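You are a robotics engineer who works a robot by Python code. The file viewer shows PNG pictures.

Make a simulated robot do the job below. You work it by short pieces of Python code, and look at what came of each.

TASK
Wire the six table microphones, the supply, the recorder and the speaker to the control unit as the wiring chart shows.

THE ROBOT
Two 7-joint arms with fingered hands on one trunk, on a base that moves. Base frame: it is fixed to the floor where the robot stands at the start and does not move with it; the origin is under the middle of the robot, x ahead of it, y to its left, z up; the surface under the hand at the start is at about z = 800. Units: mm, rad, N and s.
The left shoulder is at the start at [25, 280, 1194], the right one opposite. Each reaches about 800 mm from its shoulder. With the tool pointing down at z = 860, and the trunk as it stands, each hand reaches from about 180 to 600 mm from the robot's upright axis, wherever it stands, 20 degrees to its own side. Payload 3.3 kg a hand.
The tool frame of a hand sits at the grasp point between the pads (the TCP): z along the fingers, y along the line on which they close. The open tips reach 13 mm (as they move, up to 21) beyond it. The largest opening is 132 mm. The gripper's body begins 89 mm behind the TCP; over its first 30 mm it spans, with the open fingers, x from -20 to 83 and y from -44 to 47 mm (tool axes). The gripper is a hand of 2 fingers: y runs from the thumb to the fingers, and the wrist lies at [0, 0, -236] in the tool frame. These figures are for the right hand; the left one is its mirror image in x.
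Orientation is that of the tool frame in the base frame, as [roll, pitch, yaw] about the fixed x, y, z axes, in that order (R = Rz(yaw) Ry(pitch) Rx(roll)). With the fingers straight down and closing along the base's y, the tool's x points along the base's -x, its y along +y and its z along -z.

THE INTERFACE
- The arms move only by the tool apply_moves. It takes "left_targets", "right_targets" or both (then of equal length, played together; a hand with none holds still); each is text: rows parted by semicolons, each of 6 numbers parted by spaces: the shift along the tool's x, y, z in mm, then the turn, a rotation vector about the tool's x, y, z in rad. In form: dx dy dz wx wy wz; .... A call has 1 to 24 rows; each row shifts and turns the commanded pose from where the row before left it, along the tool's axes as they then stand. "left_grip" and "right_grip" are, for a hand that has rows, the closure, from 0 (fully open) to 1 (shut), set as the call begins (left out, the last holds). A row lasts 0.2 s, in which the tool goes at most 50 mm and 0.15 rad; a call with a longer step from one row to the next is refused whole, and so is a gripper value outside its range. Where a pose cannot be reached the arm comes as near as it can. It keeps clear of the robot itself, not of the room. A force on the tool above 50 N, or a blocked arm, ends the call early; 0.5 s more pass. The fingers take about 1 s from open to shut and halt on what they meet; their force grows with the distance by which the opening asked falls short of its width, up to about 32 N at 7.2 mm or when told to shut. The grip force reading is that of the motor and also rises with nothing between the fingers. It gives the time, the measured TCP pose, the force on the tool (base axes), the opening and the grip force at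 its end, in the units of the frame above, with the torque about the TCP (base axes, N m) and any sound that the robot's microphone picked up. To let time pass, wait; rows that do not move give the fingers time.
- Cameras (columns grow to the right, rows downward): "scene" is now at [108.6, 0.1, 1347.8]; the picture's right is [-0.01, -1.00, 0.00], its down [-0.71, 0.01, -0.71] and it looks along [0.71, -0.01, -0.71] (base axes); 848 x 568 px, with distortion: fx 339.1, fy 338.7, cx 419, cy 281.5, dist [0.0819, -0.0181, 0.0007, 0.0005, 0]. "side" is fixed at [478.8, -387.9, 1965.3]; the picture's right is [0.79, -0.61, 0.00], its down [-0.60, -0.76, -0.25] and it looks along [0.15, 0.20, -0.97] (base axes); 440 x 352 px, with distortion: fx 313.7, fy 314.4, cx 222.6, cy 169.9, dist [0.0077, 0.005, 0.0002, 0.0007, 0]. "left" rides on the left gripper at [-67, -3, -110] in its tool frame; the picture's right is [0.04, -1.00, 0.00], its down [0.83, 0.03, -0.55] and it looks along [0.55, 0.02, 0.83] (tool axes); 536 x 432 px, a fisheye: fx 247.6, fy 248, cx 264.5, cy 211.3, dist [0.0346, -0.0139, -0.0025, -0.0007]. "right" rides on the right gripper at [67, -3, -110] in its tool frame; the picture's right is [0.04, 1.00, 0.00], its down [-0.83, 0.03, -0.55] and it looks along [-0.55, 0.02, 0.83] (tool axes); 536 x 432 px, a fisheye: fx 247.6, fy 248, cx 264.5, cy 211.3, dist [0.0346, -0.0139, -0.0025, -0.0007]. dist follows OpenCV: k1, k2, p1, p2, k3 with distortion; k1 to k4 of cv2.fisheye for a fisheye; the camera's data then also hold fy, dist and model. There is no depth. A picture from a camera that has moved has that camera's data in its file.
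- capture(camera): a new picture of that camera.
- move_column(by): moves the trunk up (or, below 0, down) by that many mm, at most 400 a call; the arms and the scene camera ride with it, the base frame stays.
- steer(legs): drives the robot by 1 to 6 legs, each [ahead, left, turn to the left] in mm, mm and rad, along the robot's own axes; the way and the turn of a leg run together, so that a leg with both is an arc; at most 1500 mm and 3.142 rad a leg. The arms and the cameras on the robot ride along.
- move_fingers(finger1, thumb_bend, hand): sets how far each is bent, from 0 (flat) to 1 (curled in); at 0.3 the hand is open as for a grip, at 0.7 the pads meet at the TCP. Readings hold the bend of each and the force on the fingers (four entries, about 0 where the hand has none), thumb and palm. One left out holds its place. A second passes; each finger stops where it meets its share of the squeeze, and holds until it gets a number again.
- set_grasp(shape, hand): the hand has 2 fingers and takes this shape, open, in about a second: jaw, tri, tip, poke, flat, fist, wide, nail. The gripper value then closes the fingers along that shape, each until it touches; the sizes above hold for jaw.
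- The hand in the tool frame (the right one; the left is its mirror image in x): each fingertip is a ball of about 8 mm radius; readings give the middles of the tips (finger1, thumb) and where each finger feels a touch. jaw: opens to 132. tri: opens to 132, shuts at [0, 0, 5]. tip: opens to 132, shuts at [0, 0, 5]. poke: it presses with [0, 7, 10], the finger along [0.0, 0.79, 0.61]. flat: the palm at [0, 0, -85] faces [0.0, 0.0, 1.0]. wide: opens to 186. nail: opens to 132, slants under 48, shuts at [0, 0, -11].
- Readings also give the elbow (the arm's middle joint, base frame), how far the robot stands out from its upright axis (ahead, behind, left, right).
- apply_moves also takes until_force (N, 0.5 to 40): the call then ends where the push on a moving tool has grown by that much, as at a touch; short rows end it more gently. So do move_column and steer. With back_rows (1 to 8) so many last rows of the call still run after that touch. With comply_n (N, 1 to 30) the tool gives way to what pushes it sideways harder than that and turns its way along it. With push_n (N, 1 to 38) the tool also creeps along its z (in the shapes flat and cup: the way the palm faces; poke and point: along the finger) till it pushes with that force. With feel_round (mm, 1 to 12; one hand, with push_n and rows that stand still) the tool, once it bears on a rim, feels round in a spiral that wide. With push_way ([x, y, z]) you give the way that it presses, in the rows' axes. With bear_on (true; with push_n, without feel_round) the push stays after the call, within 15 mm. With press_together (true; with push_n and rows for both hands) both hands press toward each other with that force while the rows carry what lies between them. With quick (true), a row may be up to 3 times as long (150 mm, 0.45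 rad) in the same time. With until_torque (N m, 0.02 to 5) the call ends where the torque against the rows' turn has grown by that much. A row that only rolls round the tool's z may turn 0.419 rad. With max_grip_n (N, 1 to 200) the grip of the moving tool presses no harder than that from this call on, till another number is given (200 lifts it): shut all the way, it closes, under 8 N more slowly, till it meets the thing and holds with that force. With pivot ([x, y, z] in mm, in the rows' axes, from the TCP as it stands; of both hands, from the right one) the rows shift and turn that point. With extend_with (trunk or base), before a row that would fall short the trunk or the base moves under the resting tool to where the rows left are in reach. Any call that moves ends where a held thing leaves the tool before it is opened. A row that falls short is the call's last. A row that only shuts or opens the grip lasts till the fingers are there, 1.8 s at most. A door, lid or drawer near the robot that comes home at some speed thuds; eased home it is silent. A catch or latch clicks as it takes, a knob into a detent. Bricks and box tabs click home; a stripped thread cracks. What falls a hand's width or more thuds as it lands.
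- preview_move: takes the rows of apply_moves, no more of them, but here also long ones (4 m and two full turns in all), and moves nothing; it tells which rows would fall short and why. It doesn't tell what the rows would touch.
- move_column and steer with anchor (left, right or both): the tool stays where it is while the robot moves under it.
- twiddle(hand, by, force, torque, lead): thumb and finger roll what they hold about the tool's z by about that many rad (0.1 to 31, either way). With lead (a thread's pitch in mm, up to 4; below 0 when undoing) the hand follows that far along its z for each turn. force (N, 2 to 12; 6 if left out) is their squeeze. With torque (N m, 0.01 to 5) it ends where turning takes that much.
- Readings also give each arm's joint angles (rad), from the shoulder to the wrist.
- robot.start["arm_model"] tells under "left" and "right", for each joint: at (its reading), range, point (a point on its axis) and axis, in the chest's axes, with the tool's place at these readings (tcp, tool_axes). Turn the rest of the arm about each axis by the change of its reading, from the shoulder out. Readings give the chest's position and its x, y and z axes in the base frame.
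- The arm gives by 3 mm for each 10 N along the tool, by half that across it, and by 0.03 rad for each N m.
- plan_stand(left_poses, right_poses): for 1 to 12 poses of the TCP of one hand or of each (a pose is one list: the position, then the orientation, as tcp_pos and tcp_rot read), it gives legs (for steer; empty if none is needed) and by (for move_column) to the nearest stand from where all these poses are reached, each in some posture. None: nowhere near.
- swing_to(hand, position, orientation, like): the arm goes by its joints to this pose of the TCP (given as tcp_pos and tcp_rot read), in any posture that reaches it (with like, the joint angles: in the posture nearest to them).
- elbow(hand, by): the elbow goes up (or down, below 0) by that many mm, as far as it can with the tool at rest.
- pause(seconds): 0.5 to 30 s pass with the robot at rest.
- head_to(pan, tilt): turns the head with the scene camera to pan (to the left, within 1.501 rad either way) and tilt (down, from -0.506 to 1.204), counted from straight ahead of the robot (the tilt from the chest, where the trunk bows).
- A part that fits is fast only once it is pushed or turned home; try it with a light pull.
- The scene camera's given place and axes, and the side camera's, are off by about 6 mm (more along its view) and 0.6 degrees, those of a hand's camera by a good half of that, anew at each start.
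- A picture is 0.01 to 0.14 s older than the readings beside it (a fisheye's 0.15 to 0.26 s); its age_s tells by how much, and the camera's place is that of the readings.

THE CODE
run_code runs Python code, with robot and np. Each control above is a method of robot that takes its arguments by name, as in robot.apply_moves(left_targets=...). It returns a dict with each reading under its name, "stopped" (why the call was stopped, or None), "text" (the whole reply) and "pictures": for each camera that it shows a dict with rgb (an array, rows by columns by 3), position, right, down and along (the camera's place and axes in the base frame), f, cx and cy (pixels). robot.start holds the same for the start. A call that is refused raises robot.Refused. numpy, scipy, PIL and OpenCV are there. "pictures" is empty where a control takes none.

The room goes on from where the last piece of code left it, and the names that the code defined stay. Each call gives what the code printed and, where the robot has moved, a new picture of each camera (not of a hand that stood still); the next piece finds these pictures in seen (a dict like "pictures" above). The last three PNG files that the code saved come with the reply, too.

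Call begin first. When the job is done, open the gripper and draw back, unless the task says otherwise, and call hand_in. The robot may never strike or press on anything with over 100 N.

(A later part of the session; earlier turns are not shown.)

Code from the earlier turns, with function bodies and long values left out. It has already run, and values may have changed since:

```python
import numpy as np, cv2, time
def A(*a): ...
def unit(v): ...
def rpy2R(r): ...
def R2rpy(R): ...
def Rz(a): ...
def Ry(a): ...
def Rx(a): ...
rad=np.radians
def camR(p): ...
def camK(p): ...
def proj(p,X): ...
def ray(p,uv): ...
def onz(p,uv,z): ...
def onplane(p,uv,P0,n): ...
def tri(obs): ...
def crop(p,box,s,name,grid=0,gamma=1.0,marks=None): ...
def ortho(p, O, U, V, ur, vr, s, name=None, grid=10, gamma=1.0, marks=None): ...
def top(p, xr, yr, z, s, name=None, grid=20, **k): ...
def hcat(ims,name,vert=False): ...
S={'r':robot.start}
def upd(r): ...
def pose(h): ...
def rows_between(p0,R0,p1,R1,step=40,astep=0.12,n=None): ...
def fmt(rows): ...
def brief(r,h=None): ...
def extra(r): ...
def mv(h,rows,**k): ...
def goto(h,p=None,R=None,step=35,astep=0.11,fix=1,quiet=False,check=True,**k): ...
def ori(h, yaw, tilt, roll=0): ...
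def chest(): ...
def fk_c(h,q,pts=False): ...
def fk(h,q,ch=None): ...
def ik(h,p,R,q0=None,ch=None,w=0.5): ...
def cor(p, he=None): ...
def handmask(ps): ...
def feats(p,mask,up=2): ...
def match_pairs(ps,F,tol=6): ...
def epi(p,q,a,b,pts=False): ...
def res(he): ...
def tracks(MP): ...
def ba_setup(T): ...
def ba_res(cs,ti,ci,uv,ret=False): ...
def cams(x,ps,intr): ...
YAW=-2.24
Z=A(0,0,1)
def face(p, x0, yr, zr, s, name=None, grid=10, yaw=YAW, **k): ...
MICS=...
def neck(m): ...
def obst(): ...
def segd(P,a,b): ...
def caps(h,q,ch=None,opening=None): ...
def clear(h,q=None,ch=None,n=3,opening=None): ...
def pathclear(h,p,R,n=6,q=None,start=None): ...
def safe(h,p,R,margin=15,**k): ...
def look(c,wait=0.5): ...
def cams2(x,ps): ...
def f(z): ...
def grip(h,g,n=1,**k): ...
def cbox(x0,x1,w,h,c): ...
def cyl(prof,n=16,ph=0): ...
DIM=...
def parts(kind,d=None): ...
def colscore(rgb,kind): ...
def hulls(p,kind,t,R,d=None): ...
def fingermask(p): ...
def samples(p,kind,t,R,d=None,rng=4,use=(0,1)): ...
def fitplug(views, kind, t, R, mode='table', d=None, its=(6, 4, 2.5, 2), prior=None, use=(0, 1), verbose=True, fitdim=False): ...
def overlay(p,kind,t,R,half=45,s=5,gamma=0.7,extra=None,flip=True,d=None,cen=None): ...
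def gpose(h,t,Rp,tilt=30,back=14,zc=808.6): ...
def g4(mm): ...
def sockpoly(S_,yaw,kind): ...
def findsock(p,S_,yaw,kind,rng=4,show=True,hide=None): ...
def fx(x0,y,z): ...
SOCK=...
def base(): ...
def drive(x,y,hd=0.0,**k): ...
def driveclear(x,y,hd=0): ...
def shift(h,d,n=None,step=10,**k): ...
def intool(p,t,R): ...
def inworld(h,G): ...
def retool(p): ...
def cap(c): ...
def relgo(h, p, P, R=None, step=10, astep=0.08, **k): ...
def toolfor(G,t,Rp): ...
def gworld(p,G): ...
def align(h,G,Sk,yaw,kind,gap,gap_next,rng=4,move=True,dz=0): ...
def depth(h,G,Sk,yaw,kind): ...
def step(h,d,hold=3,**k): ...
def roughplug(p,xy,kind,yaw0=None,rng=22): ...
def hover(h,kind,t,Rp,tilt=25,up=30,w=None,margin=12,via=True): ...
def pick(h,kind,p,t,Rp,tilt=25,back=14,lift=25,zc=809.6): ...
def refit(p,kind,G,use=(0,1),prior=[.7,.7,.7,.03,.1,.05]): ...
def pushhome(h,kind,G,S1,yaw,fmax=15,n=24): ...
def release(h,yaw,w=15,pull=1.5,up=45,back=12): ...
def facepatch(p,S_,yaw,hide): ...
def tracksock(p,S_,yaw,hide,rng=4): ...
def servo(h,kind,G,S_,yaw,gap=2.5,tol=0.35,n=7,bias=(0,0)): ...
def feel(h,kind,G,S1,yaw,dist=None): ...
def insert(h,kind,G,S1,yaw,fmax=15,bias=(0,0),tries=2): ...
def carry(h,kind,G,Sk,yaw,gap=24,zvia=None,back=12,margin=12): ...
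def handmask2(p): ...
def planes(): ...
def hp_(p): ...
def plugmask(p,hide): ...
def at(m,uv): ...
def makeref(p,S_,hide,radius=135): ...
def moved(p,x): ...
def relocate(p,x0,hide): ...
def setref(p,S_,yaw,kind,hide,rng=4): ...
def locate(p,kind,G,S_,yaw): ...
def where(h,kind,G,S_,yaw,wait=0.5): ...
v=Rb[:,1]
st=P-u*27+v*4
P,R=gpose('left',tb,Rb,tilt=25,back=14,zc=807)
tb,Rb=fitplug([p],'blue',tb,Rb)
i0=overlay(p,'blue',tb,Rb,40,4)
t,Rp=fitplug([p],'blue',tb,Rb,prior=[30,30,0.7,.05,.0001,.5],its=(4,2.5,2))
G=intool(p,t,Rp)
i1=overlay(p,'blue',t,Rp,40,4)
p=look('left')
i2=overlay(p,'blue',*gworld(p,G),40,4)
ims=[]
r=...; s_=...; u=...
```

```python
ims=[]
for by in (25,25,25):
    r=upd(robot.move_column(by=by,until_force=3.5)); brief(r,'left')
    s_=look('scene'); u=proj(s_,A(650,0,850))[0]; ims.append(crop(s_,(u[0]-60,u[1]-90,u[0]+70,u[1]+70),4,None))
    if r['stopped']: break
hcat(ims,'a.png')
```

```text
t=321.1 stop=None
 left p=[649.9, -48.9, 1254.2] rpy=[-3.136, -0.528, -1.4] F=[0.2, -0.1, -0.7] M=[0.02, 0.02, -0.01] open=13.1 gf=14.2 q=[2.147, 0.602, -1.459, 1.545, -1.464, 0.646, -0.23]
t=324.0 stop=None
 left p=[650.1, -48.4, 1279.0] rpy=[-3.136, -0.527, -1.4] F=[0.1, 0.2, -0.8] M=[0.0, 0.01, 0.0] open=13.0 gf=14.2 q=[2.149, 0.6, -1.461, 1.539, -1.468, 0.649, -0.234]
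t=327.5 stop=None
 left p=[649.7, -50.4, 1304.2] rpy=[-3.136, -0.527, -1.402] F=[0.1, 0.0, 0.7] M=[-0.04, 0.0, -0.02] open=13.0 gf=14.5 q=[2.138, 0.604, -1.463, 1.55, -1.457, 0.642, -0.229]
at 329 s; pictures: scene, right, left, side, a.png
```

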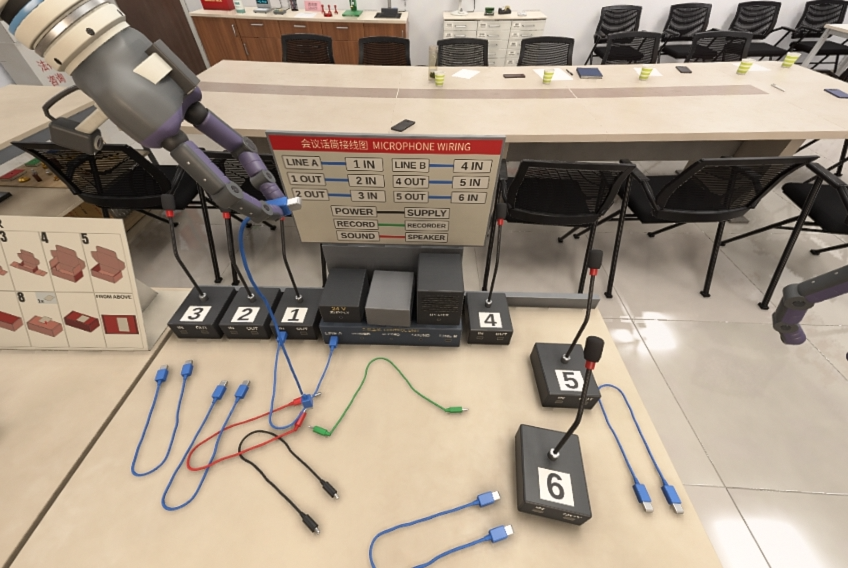

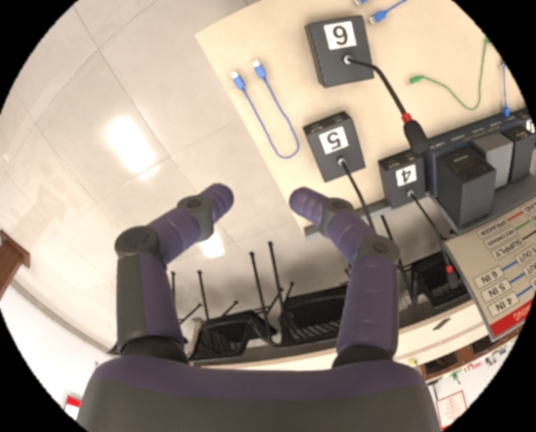

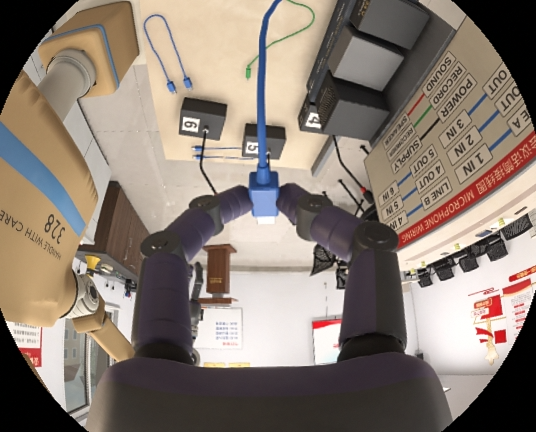

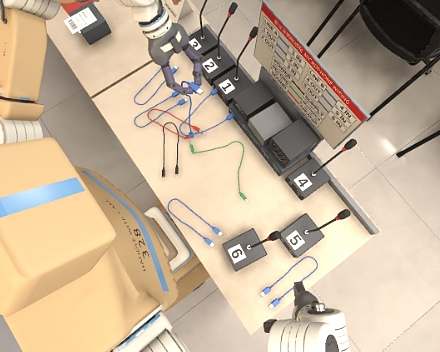

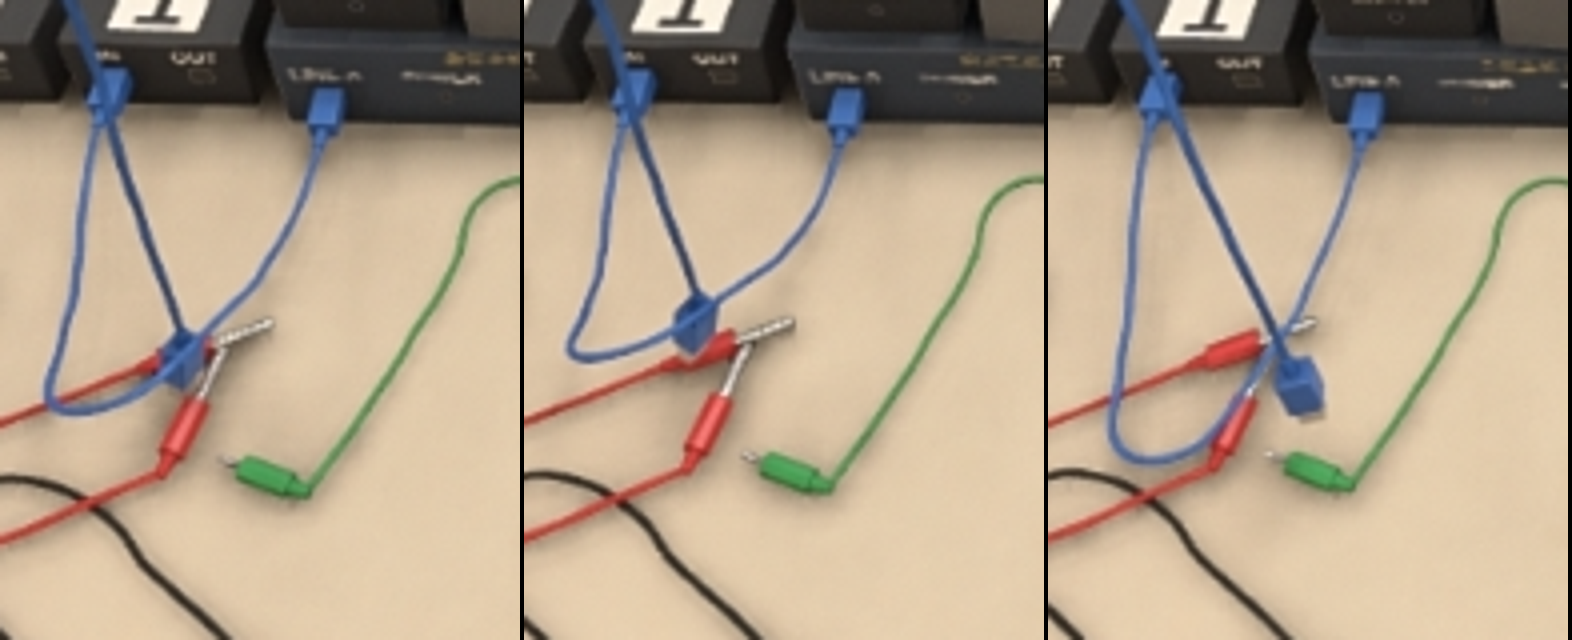

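```python
r=upd(robot.move_column(by=15))
print(driveclear(236,-330))
r=drive(236,-325)
r=safe('left',(560,-170,1315),ori('left',-35,28),step=15,astep=0.05,fix=0)
r=upd(robot.pause(seconds=3))
print(r['chest position'],r['trunk travel left (down, up)'])
s_=look('scene'); sd_=look('side',0); crop(s_,(200,250,560,568),3,'a.png',grid=20)
```

```text
(202, 'f1', 'neck6', 'right')
base [237.6, -328.4, 0.001] None
t=339.1 stop=None
 left p=[557.7, -170.1, 1315.1] rpy=[3.14, -0.487, -0.61] F=[0.4, 0.1, -0.4] M=[0.01, 0.02, 0.02] open=13.0 gf=14.4 q=[2.534, 0.691, -1.557, 2.295, -1.246, 0.524, 1.223]
[243.3, -328.1, 1344.7] [-626.0, 135.0]
at 344 s; pictures: scene, right, left, side, a.png
```

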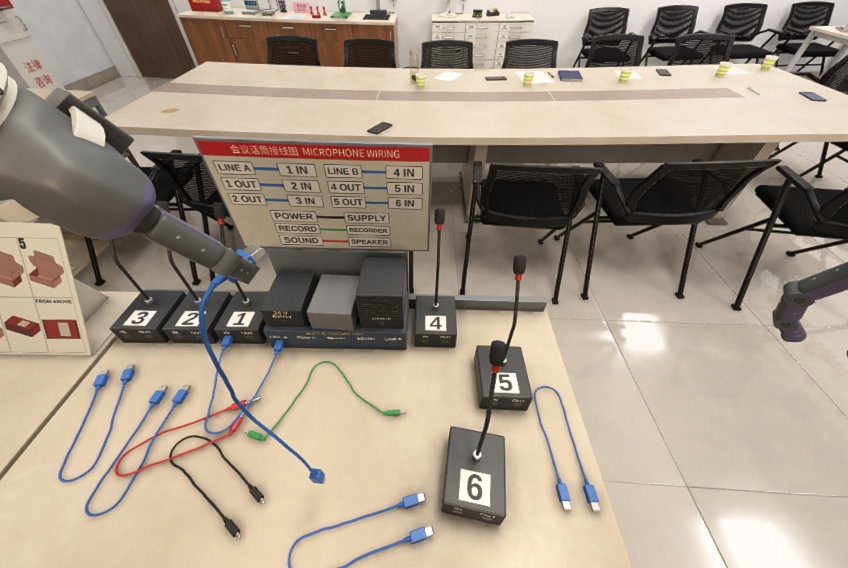

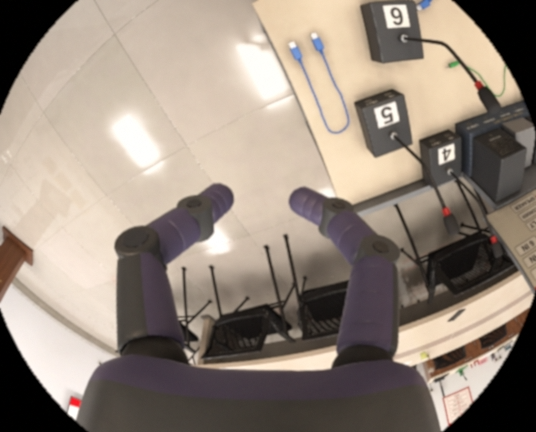

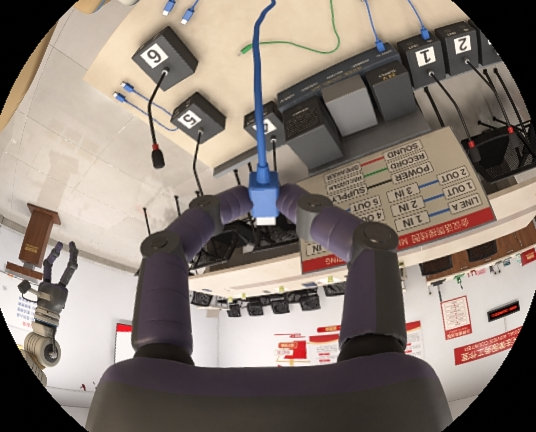

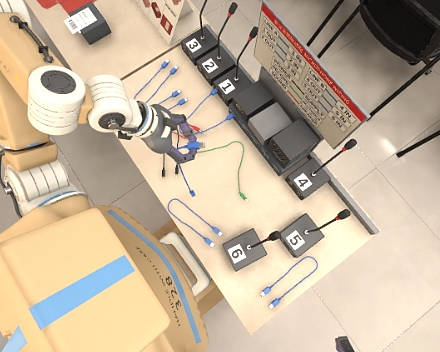

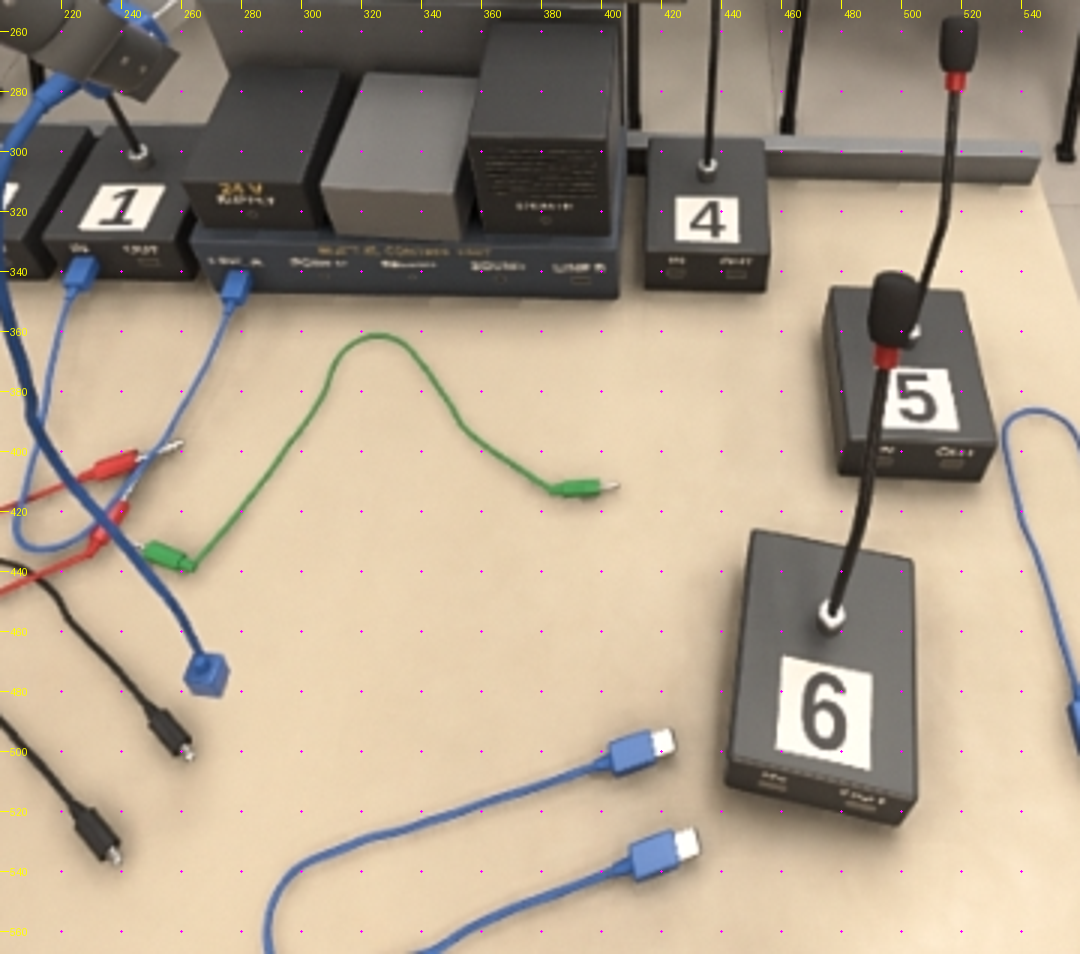

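```python
r=upd(robot.move_column(by=-52))
r=shift('left',(70,-50,-25),step=10)
r=upd(robot.move_column(by=-40))
r=shift('left',(60,-40,-25),step=10)
r=upd(robot.move_column(by=-138)); brief(r); print(r['chest position'])
s_=look('scene'); top(s_,(420,720),(-350,50),806,3,'a.png',grid=50)
```

```text
t=356.2 stop=None
 left p=[687.2, -260.9, 1034.4] rpy=[-3.141, -0.487, -0.611] F=[-0.6, 0.2, -0.7] M=[-0.01, 0.01, 0.01] open=13.1 gf=14.5 q=[2.1, 0.3, -1.412, 1.723, -1.466, 0.122, 0.899]
 right p=[533.5, -718.1, 1000.8] rpy=[-3.141, 0.085, 2.61] F=[-0.8, 0.3, 0.4] M=[0.0, -0.01, -0.01] open=29.7 gf=0.0 q=[2.915, 0.942, -2.386, 2.22, -1.463, 0.62, 1.545]
[253.2, -327.4, 1115.4]
at 357 s; pictures: scene, right, left, side, a.png
```

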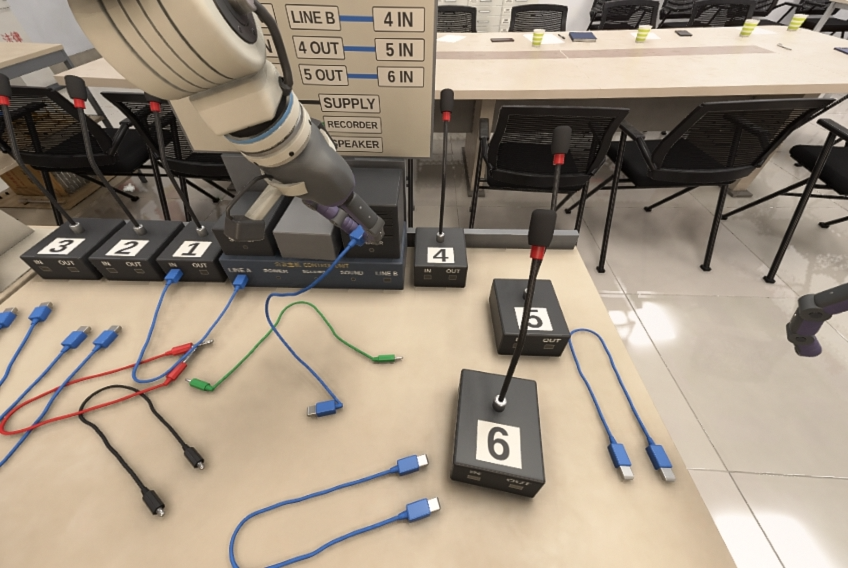

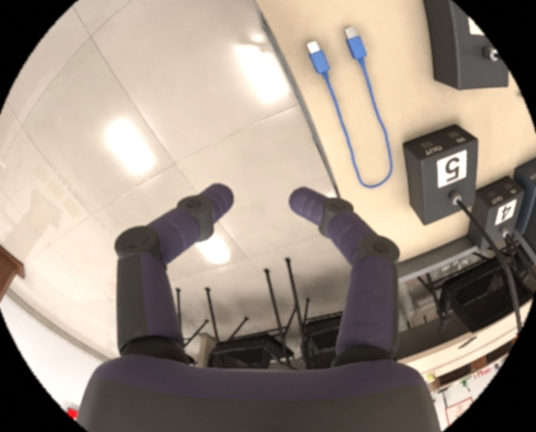

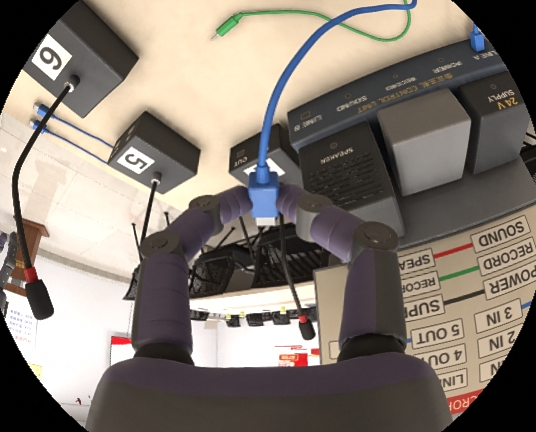

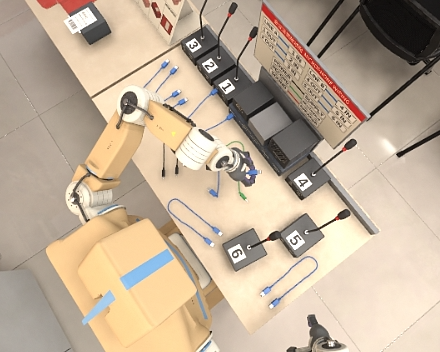

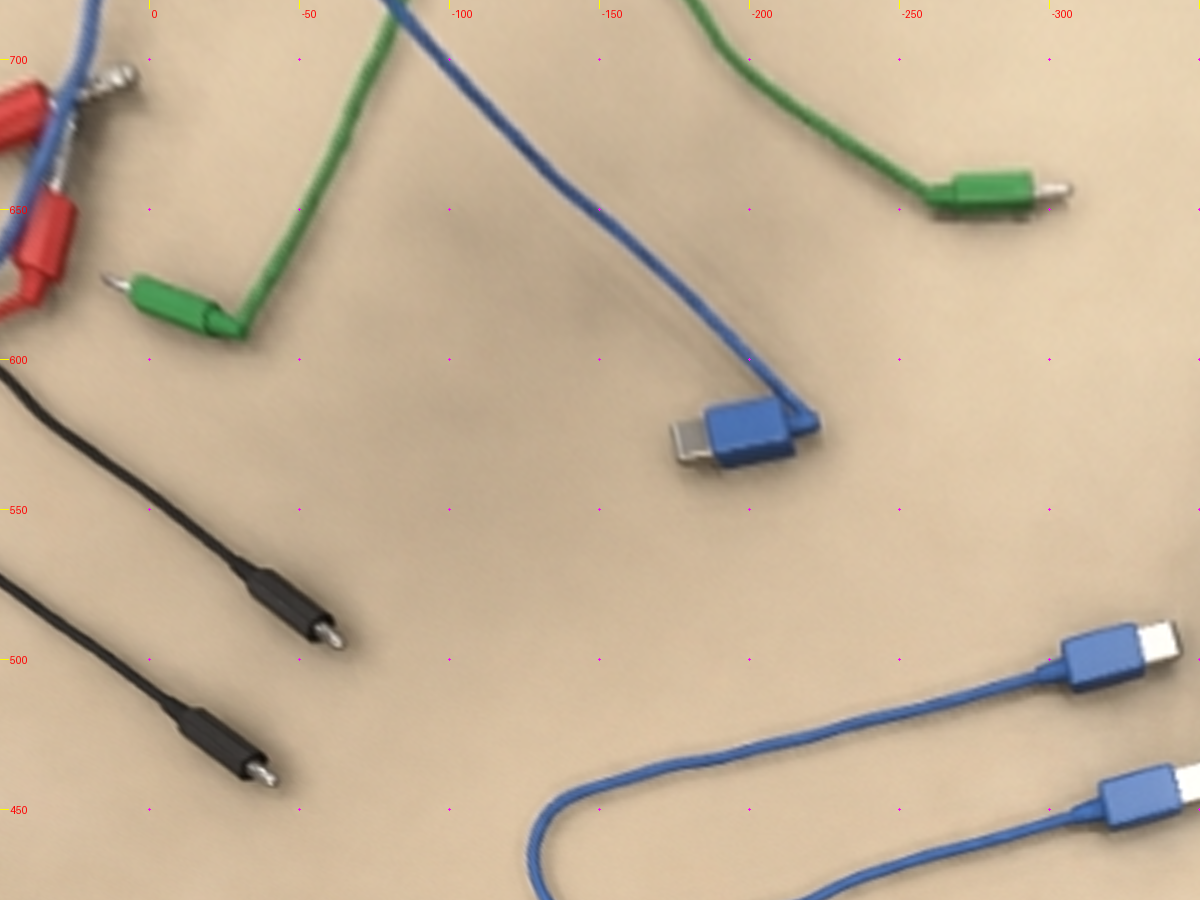

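```python
r=safe('left',(735,-275,900),ori('left',-5,26),step=15,astep=0.06,fix=0)
G,S1,im=carry('left','blue',G,SOCK['B'],YAW); im.save('a.png')
```

```text
t=360.0 stop=None
 left p=[734.3, -275.0, 900.6] rpy=[-3.135, -0.453, -0.089] F=[0.6, 0.5, 0.0] M=[-0.03, 0.02, 0.0] open=13.1 gf=14.6 q=[1.998, 0.01, -1.834, 1.518, -1.269, -0.066, 1.431]
 fit blue t [ 775.55 -274.33  830.57] rpy [ 0.36 -4.06 -3.06] n [59] med 0.19 
 G [10.96 -0.2  12.15] [-179.52  -20.81    0.58] 14.4
 socket off dy 0.0 dz -0.9 score 44.9 n 51
 q [1.861, -0.042, -1.943, 1.342, -1.148, -0.113, 1.361] [(73, 'f1', 'speaker'), (114, 'wrist', 'neck6')]
at 364 s; pictures: scene, left, side, a.png
```

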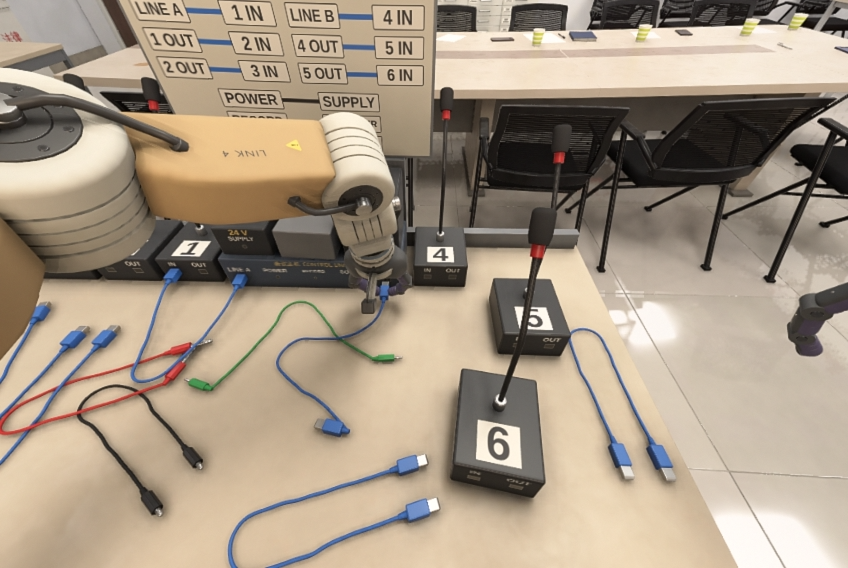

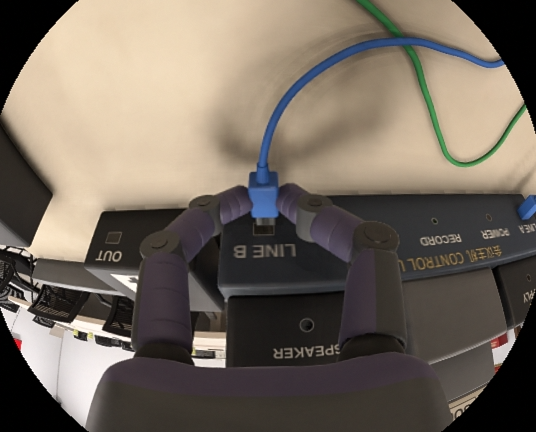

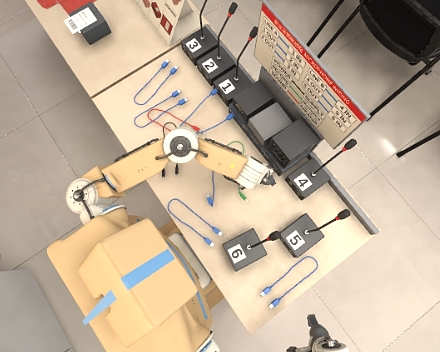

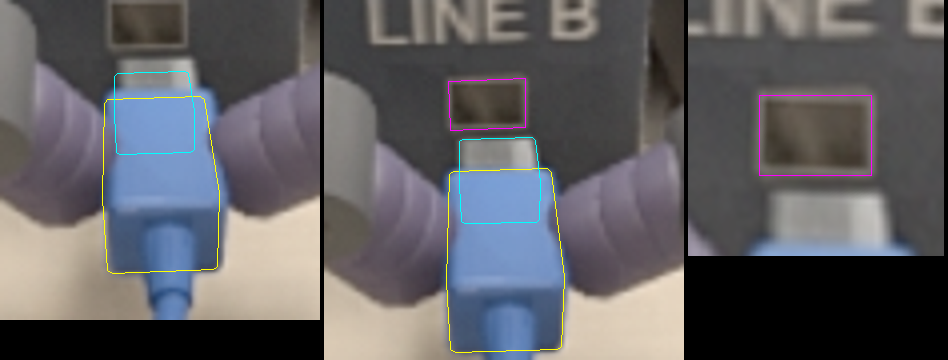

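```python
lib12=r'''
def servo(h,kind,G,S_,yaw,gap=3.5,tol=0.5,n=9,bias=(0,0)):
    Rs=Rz(rad(yaw)); tr=[]
    for i in range(n):
        p,S1,e,sc=where(h,kind,G,S_,yaw); e=e+A(0,*bias); tr.append('(%.1f %.1f %.1f c%.2f)'%(*e,sc))
        if sc<0.55: print(' track lost',tr); raise RuntimeError('lost')
        if (np.abs(e[1:]).max()<tol and -1.5<e[0]-gap<1.2) or i==n-1: break
        d=A(e[0]-gap if abs(e[0]-gap)>1.0 else 0,e[1]*.8,e[2]*.8)
        r=shift(h,Rs@d,step=2.5)
    print(' servo',' '.join(tr)); t,Rp=gworld(p,G)
    return p,S1,e,overlay(p,kind,t,Rp,45,4,extra=[sockpoly(S1,yaw,kind)],cen=t+Rs[:,0]*8)
def depth(h,G,Sk,yaw,kind):
    p,S2,e,sc=where(h,kind,G,Sk,yaw,0)
    return p,e[0]+DIM[kind][3]
'''
open('lib12.py','w').write(lib12); exec(lib12)
ok,im=insert('left','blue',G,S1,YAW,bias=(0,0.9)); im.save('a.png'); print(ok)
```

```text
servo (10.6 -1.3 -0.5 c0.96) (3.5 -0.9 0.2 c0.93) (3.0 -1.0 -0.4 c0.94) (3.1 0.4 0.5 c0.94)
 feel: tip->socket [-5.02  0.64  0.22] c0.93 [-1.5, 1.0, 0.0] True
 push 7.1:-3,1,-0 | 6.3:-5,2,0 | 5.3:-5,1,0 | 4.7:-7,2,-1 | 3.9:-8,1,1 | 3.5:-10,2,1 | 2.0:-10,2,2 | -0.2:-7,1,0 heard: snap | -0.7:-12,2,1
True
at 379 s; pictures: scene, left, side, a.png
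```

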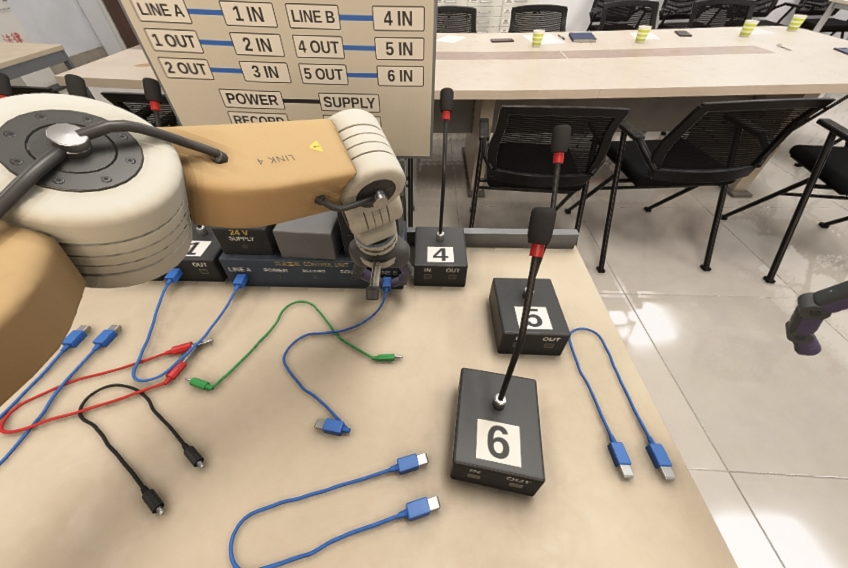

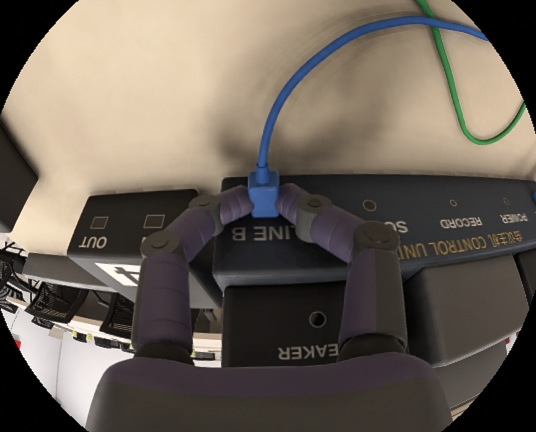

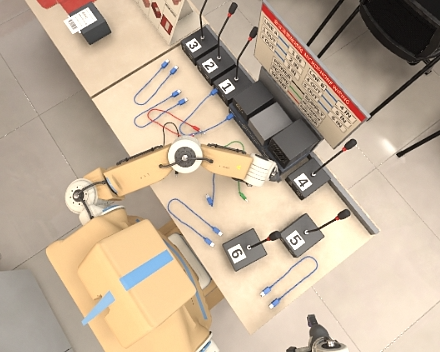

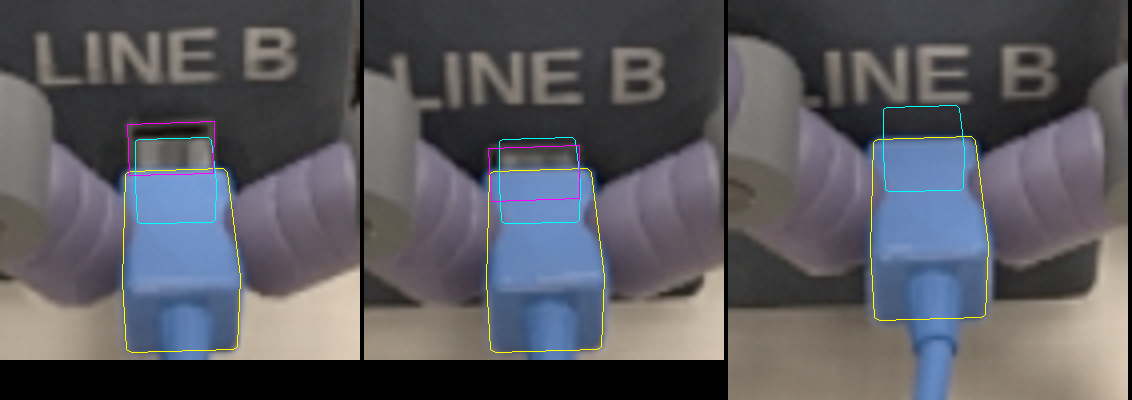

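```python
r=release('left',YAW)
r=safe('left',(640,-230,890),ori('left',0,15),quiet=True,fix=0); pa=look('left')
r=safe('left',(560,-215,870),ori('left',70,15),quiet=True,fix=0); p=look('left'); print(S['r']['left_joint angles'])
t,Rp=roughplug(p,(550,-222),'blue',80)
t,Rp,d=fitplug([p,pa],'blue',t,Rp,prior=[5,5,2,.01,.03,.3],fitdim=True)
hcat([overlay(p,'blue',t,Rp),overlay(pa,'blue',t,Rp)],'a.png')
```

```text
pull [-12.08  -6.8   -2.38  -0.32   0.97   1.78]
PREVIEW: left hand would fall short: row 12 (row 12: joint 5, 7 at its end (1 is at the shoulder); short by 8.0 mm and 0.087 rad; the last pose is in reach with the trunk moved by -50.0 mm; with extend_with the robot looks for a place from which the rows are in reach)
left fingertips at the last pose, as now bent (base frame): [[579.0, -221.0, 866.0], [540.0, -207.0, 867.0]]
Traceback (most recent call last):
  File "code61", line 4, in <module>
    r=safe('left',(560,-215,870),ori('left',70,15),quiet=True,fix=0); p=look('left'); print(S['r']['left_joint angles'])
RuntimeError: not in reach
at 391 s; pictures: scene, left, side
```

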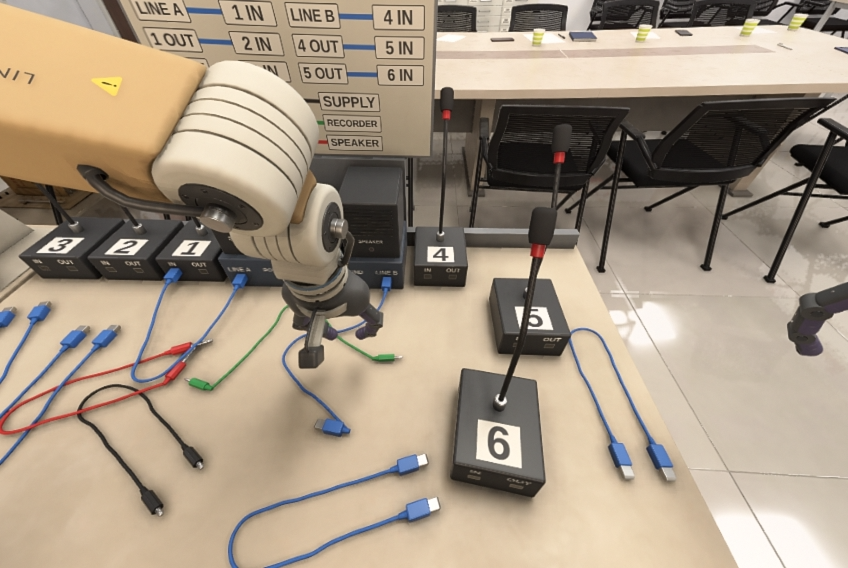

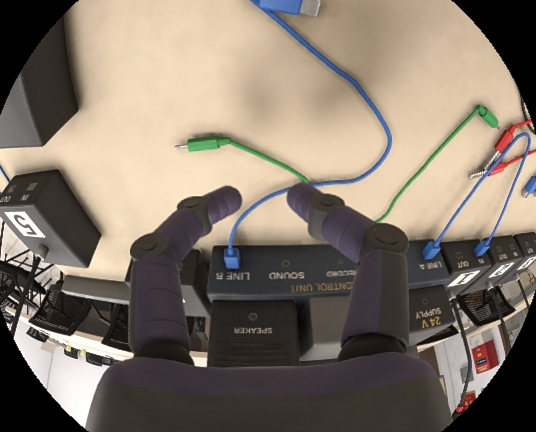

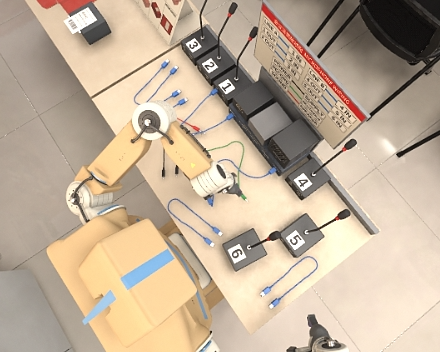

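```python
r=safe('left',(570,-215,865),ori('left',40,12),quiet=True,fix=0); p=look('left'); print(S['r']['left_joint angles'])
t,Rp=roughplug(p,(550,-222),'blue',80)
t,Rp,d=fitplug([p],'blue',t,Rp,prior=[5,5,2,.01,.03,.3],fitdim=True)
hcat([overlay(p,'blue',t,Rp),top(p,(510,610),(-270,-170),813,5,None,grid=10)],'a.png')
```

```text
[2.138, 0.021, -1.901, 2.054, -1.251, 0.227, 2.681]
 fit blue t [ 550.85 -203.66  806.7 ] rpy [-0.    0.   76.19] n [80] med 0.38 
 fit blue t [ 550.82 -203.22  806.35] rpy [-0.17  0.82 76.32] n [77] med 0.13 [25.67 14.38 12.35 11.69 11.13  6.78]
at 393 s; pictures: scene, left, side, a.png
```

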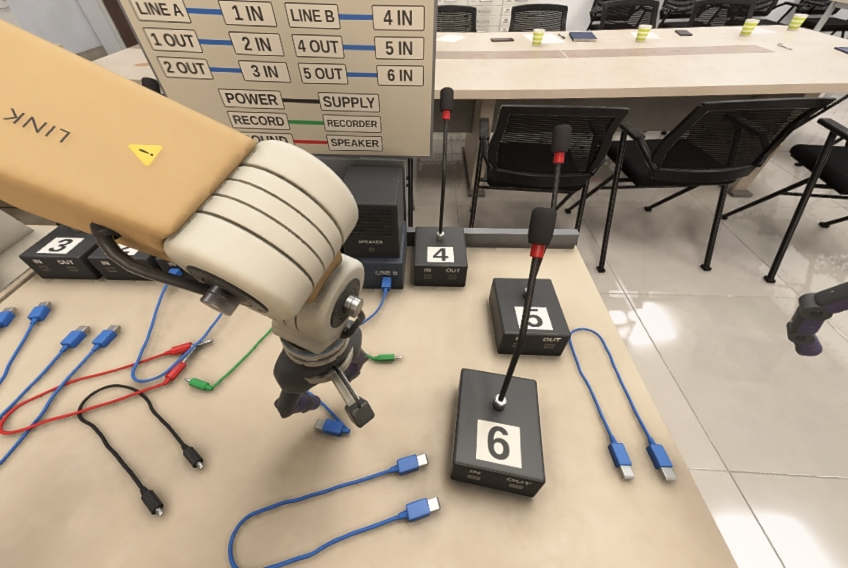

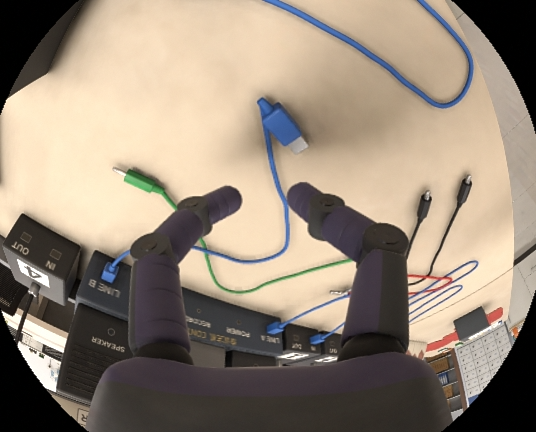

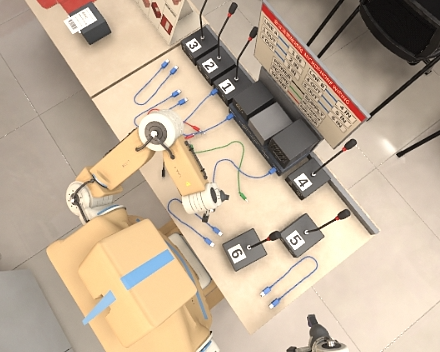

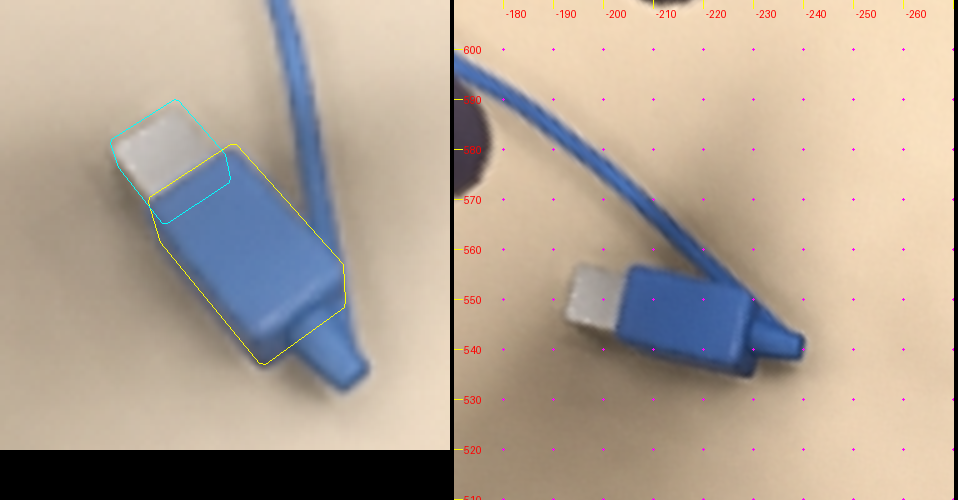

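```python
r=safe('left',(600,-100,950),ori('left',0,10),quiet=True,fix=0)
s_=look('scene'); SC_before=s_
hcat([top(s_,(430,980),(-720,-320),856,2.4,None,grid=20,gamma=0.7),top(s_,(350,980),(-740,-520),800,2.1,None,grid=20,gamma=0.7)],'a.png')
```

```text
at 395 s; pictures: scene, left, side, a.png
```

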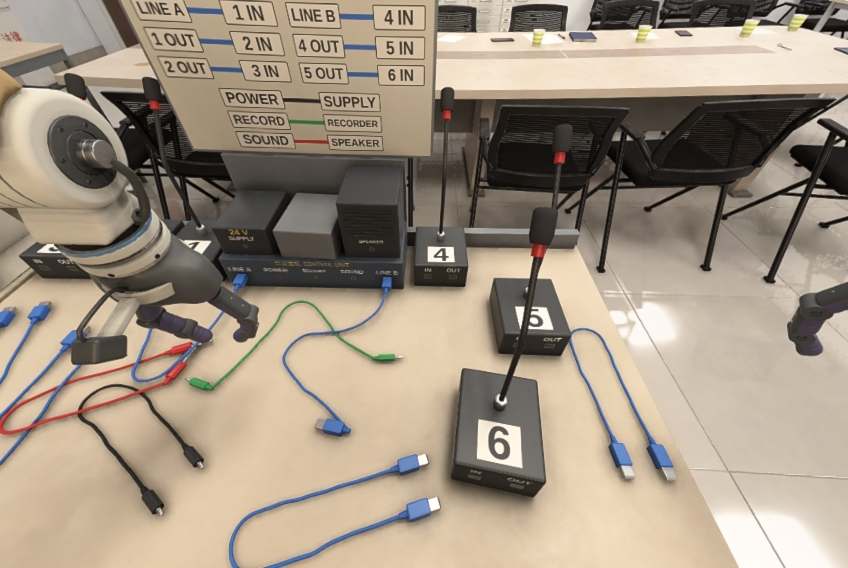

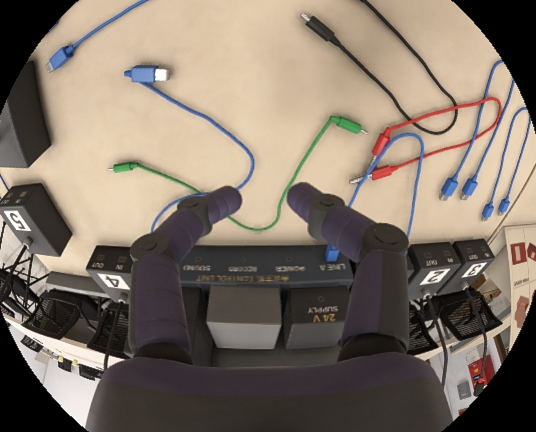

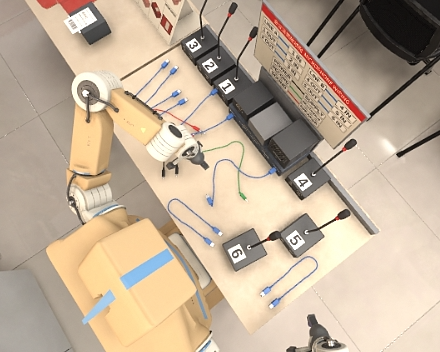

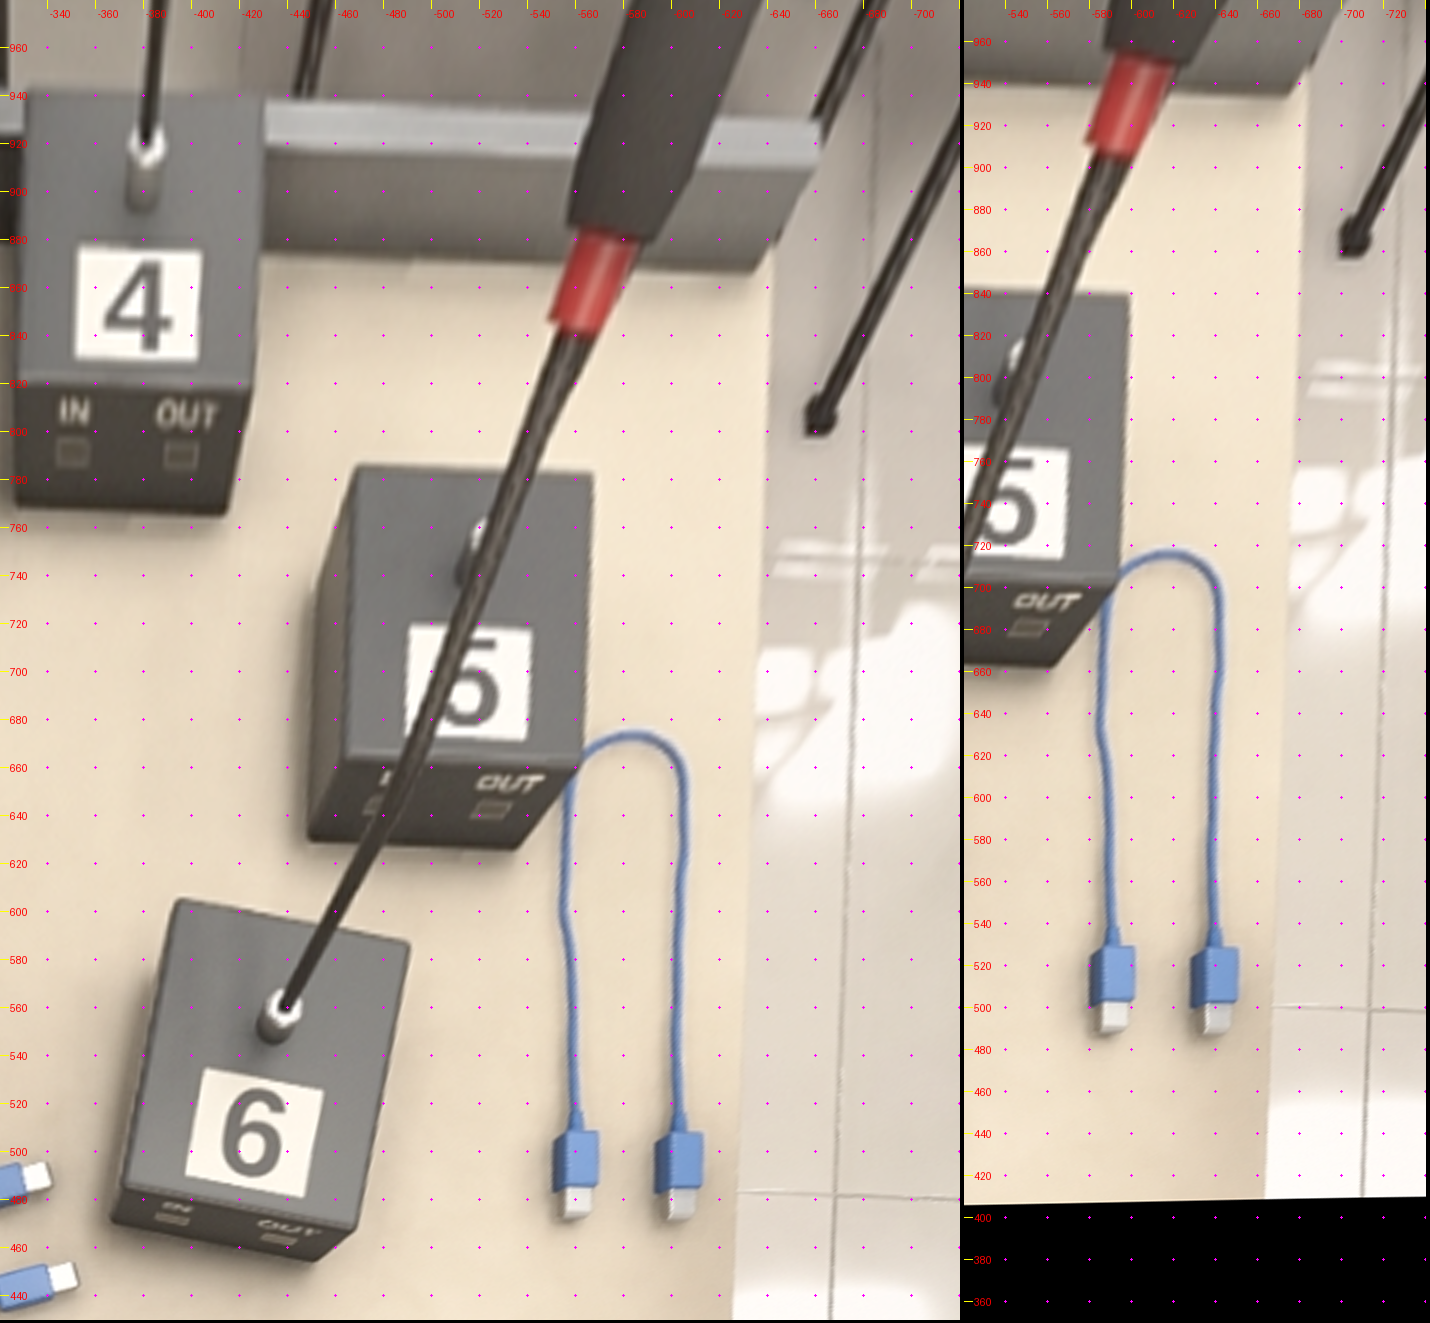

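```python
lib13=r'''
def neck(m):
    x,y,a=MICS[m]; u=A(np.cos(rad(a)),np.sin(rad(a)),0); o=A(x,y,0)
    k=[o+u*78+A(0,0,856),o+u*82+A(0,0,990),o+u*155+A(0,0,1100)]
    return np.vstack([np.linspace(k[0],k[1],8),np.linspace(k[1],k[2],8)])
def micpose(p,guess,z=856,show=None):
    x,y,a=guess; Rm=Rz(rad(a)); c=A(x,y,z)+Rm[:,0]*33; s=4
    im=ortho(p,c,Rm[:,1],Rm[:,0],(48,-48),(48,-48),s,None,0); g=im.arr.min(2)
    th=(np.percentile(g,90)+np.percentile(g,30))/2; m=(g>th).astype(np.uint8)
    m=cv2.morphologyEx(m,cv2.MORPH_OPEN,np.ones((5,5),np.uint8))
    n,lab,st,cen=cv2.connectedComponentsWithStats(m)
    k=[i for i in range(1,n) if np.hypot(*(cen[i]-192))<95 and st[i,4]>300 and st[i,0]>0 and st[i,1]>0 and st[i,0]+st[i,2]<384 and st[i,1]+st[i,3]<384]
    pts=np.argwhere(np.isin(lab,k))[:,::-1].astype(np.float32); (cx,cy),(w,h),an=cv2.minAreaRect(pts)
    an=(an+45)%90-45; a2=a-an; C=c+Rm[:,1]*(48-(cx+.5)/s)+Rm[:,0]*(48-(cy+.5)/s); F=C-Rz(rad(a2))[:,0]*33
    print(' mic front (%.1f %.1f) yaw %.1f label %.1f x %.1f'%(F[0],F[1],a2,w/s,h/s))
    return (F[0],F[1],a2)
'''
open('lib13.py','w').write(lib13); exec(lib13)
MICS[4]=(819,-375,-2.24); MICS[5]=(662.5,-514,-2); MICS[6]=(477.5,-420,-10.8)
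for m in (4,6): micpose(s_,MICS[m])
HOME={5:MICS[5],6:MICS[6]}
def micgrasp(m,tilt=25,depth=62,z=842):
    x,y,a=m; R=ori('right',a,tilt); return A(x,y,z)+Rz(rad(a))[:,0]*depth-5*R[:,2],R
r=drive(110,-325)
P,R=micgrasp(MICS[6])
r=safe('right',(430,-560,980),ori('right',-15,10),quiet=True,fix=0)
r=safe('right',P-R[:,2]*85,R,fix=0,grip=0.0); print(clear('right'))
p=look('right'); m6=micpose(p,MICS[6])
```

```text
mic front (820.0 -376.4) yaw -1.9 label 45.9 x 51.2
 mic front (475.5 -419.7) yaw -10.8 label 45.7 x 50.5
base [116.2, -322.6, -0.003] None
t=400.7 stop=None
 right p=[502.2, -427.0, 923.4] rpy=[3.137, 0.432, 2.951] F=[-0.8, 0.0, -0.2] M=[0.02, 0.02, 0.0] open=132.3 gf=0.1 q=[2.391, -0.002, -2.002, 2.079, -1.103, 0.131, 2.197]
[(75, 'f1', 'neck6'), (192, 'wrist', 'other wrist'), (242, 'f2', 'neck5')]
 mic front (476.9 -418.6) yaw -10.8 label 46.5 x 51.2
at 401 s; pictures: scene, right, left, side
```

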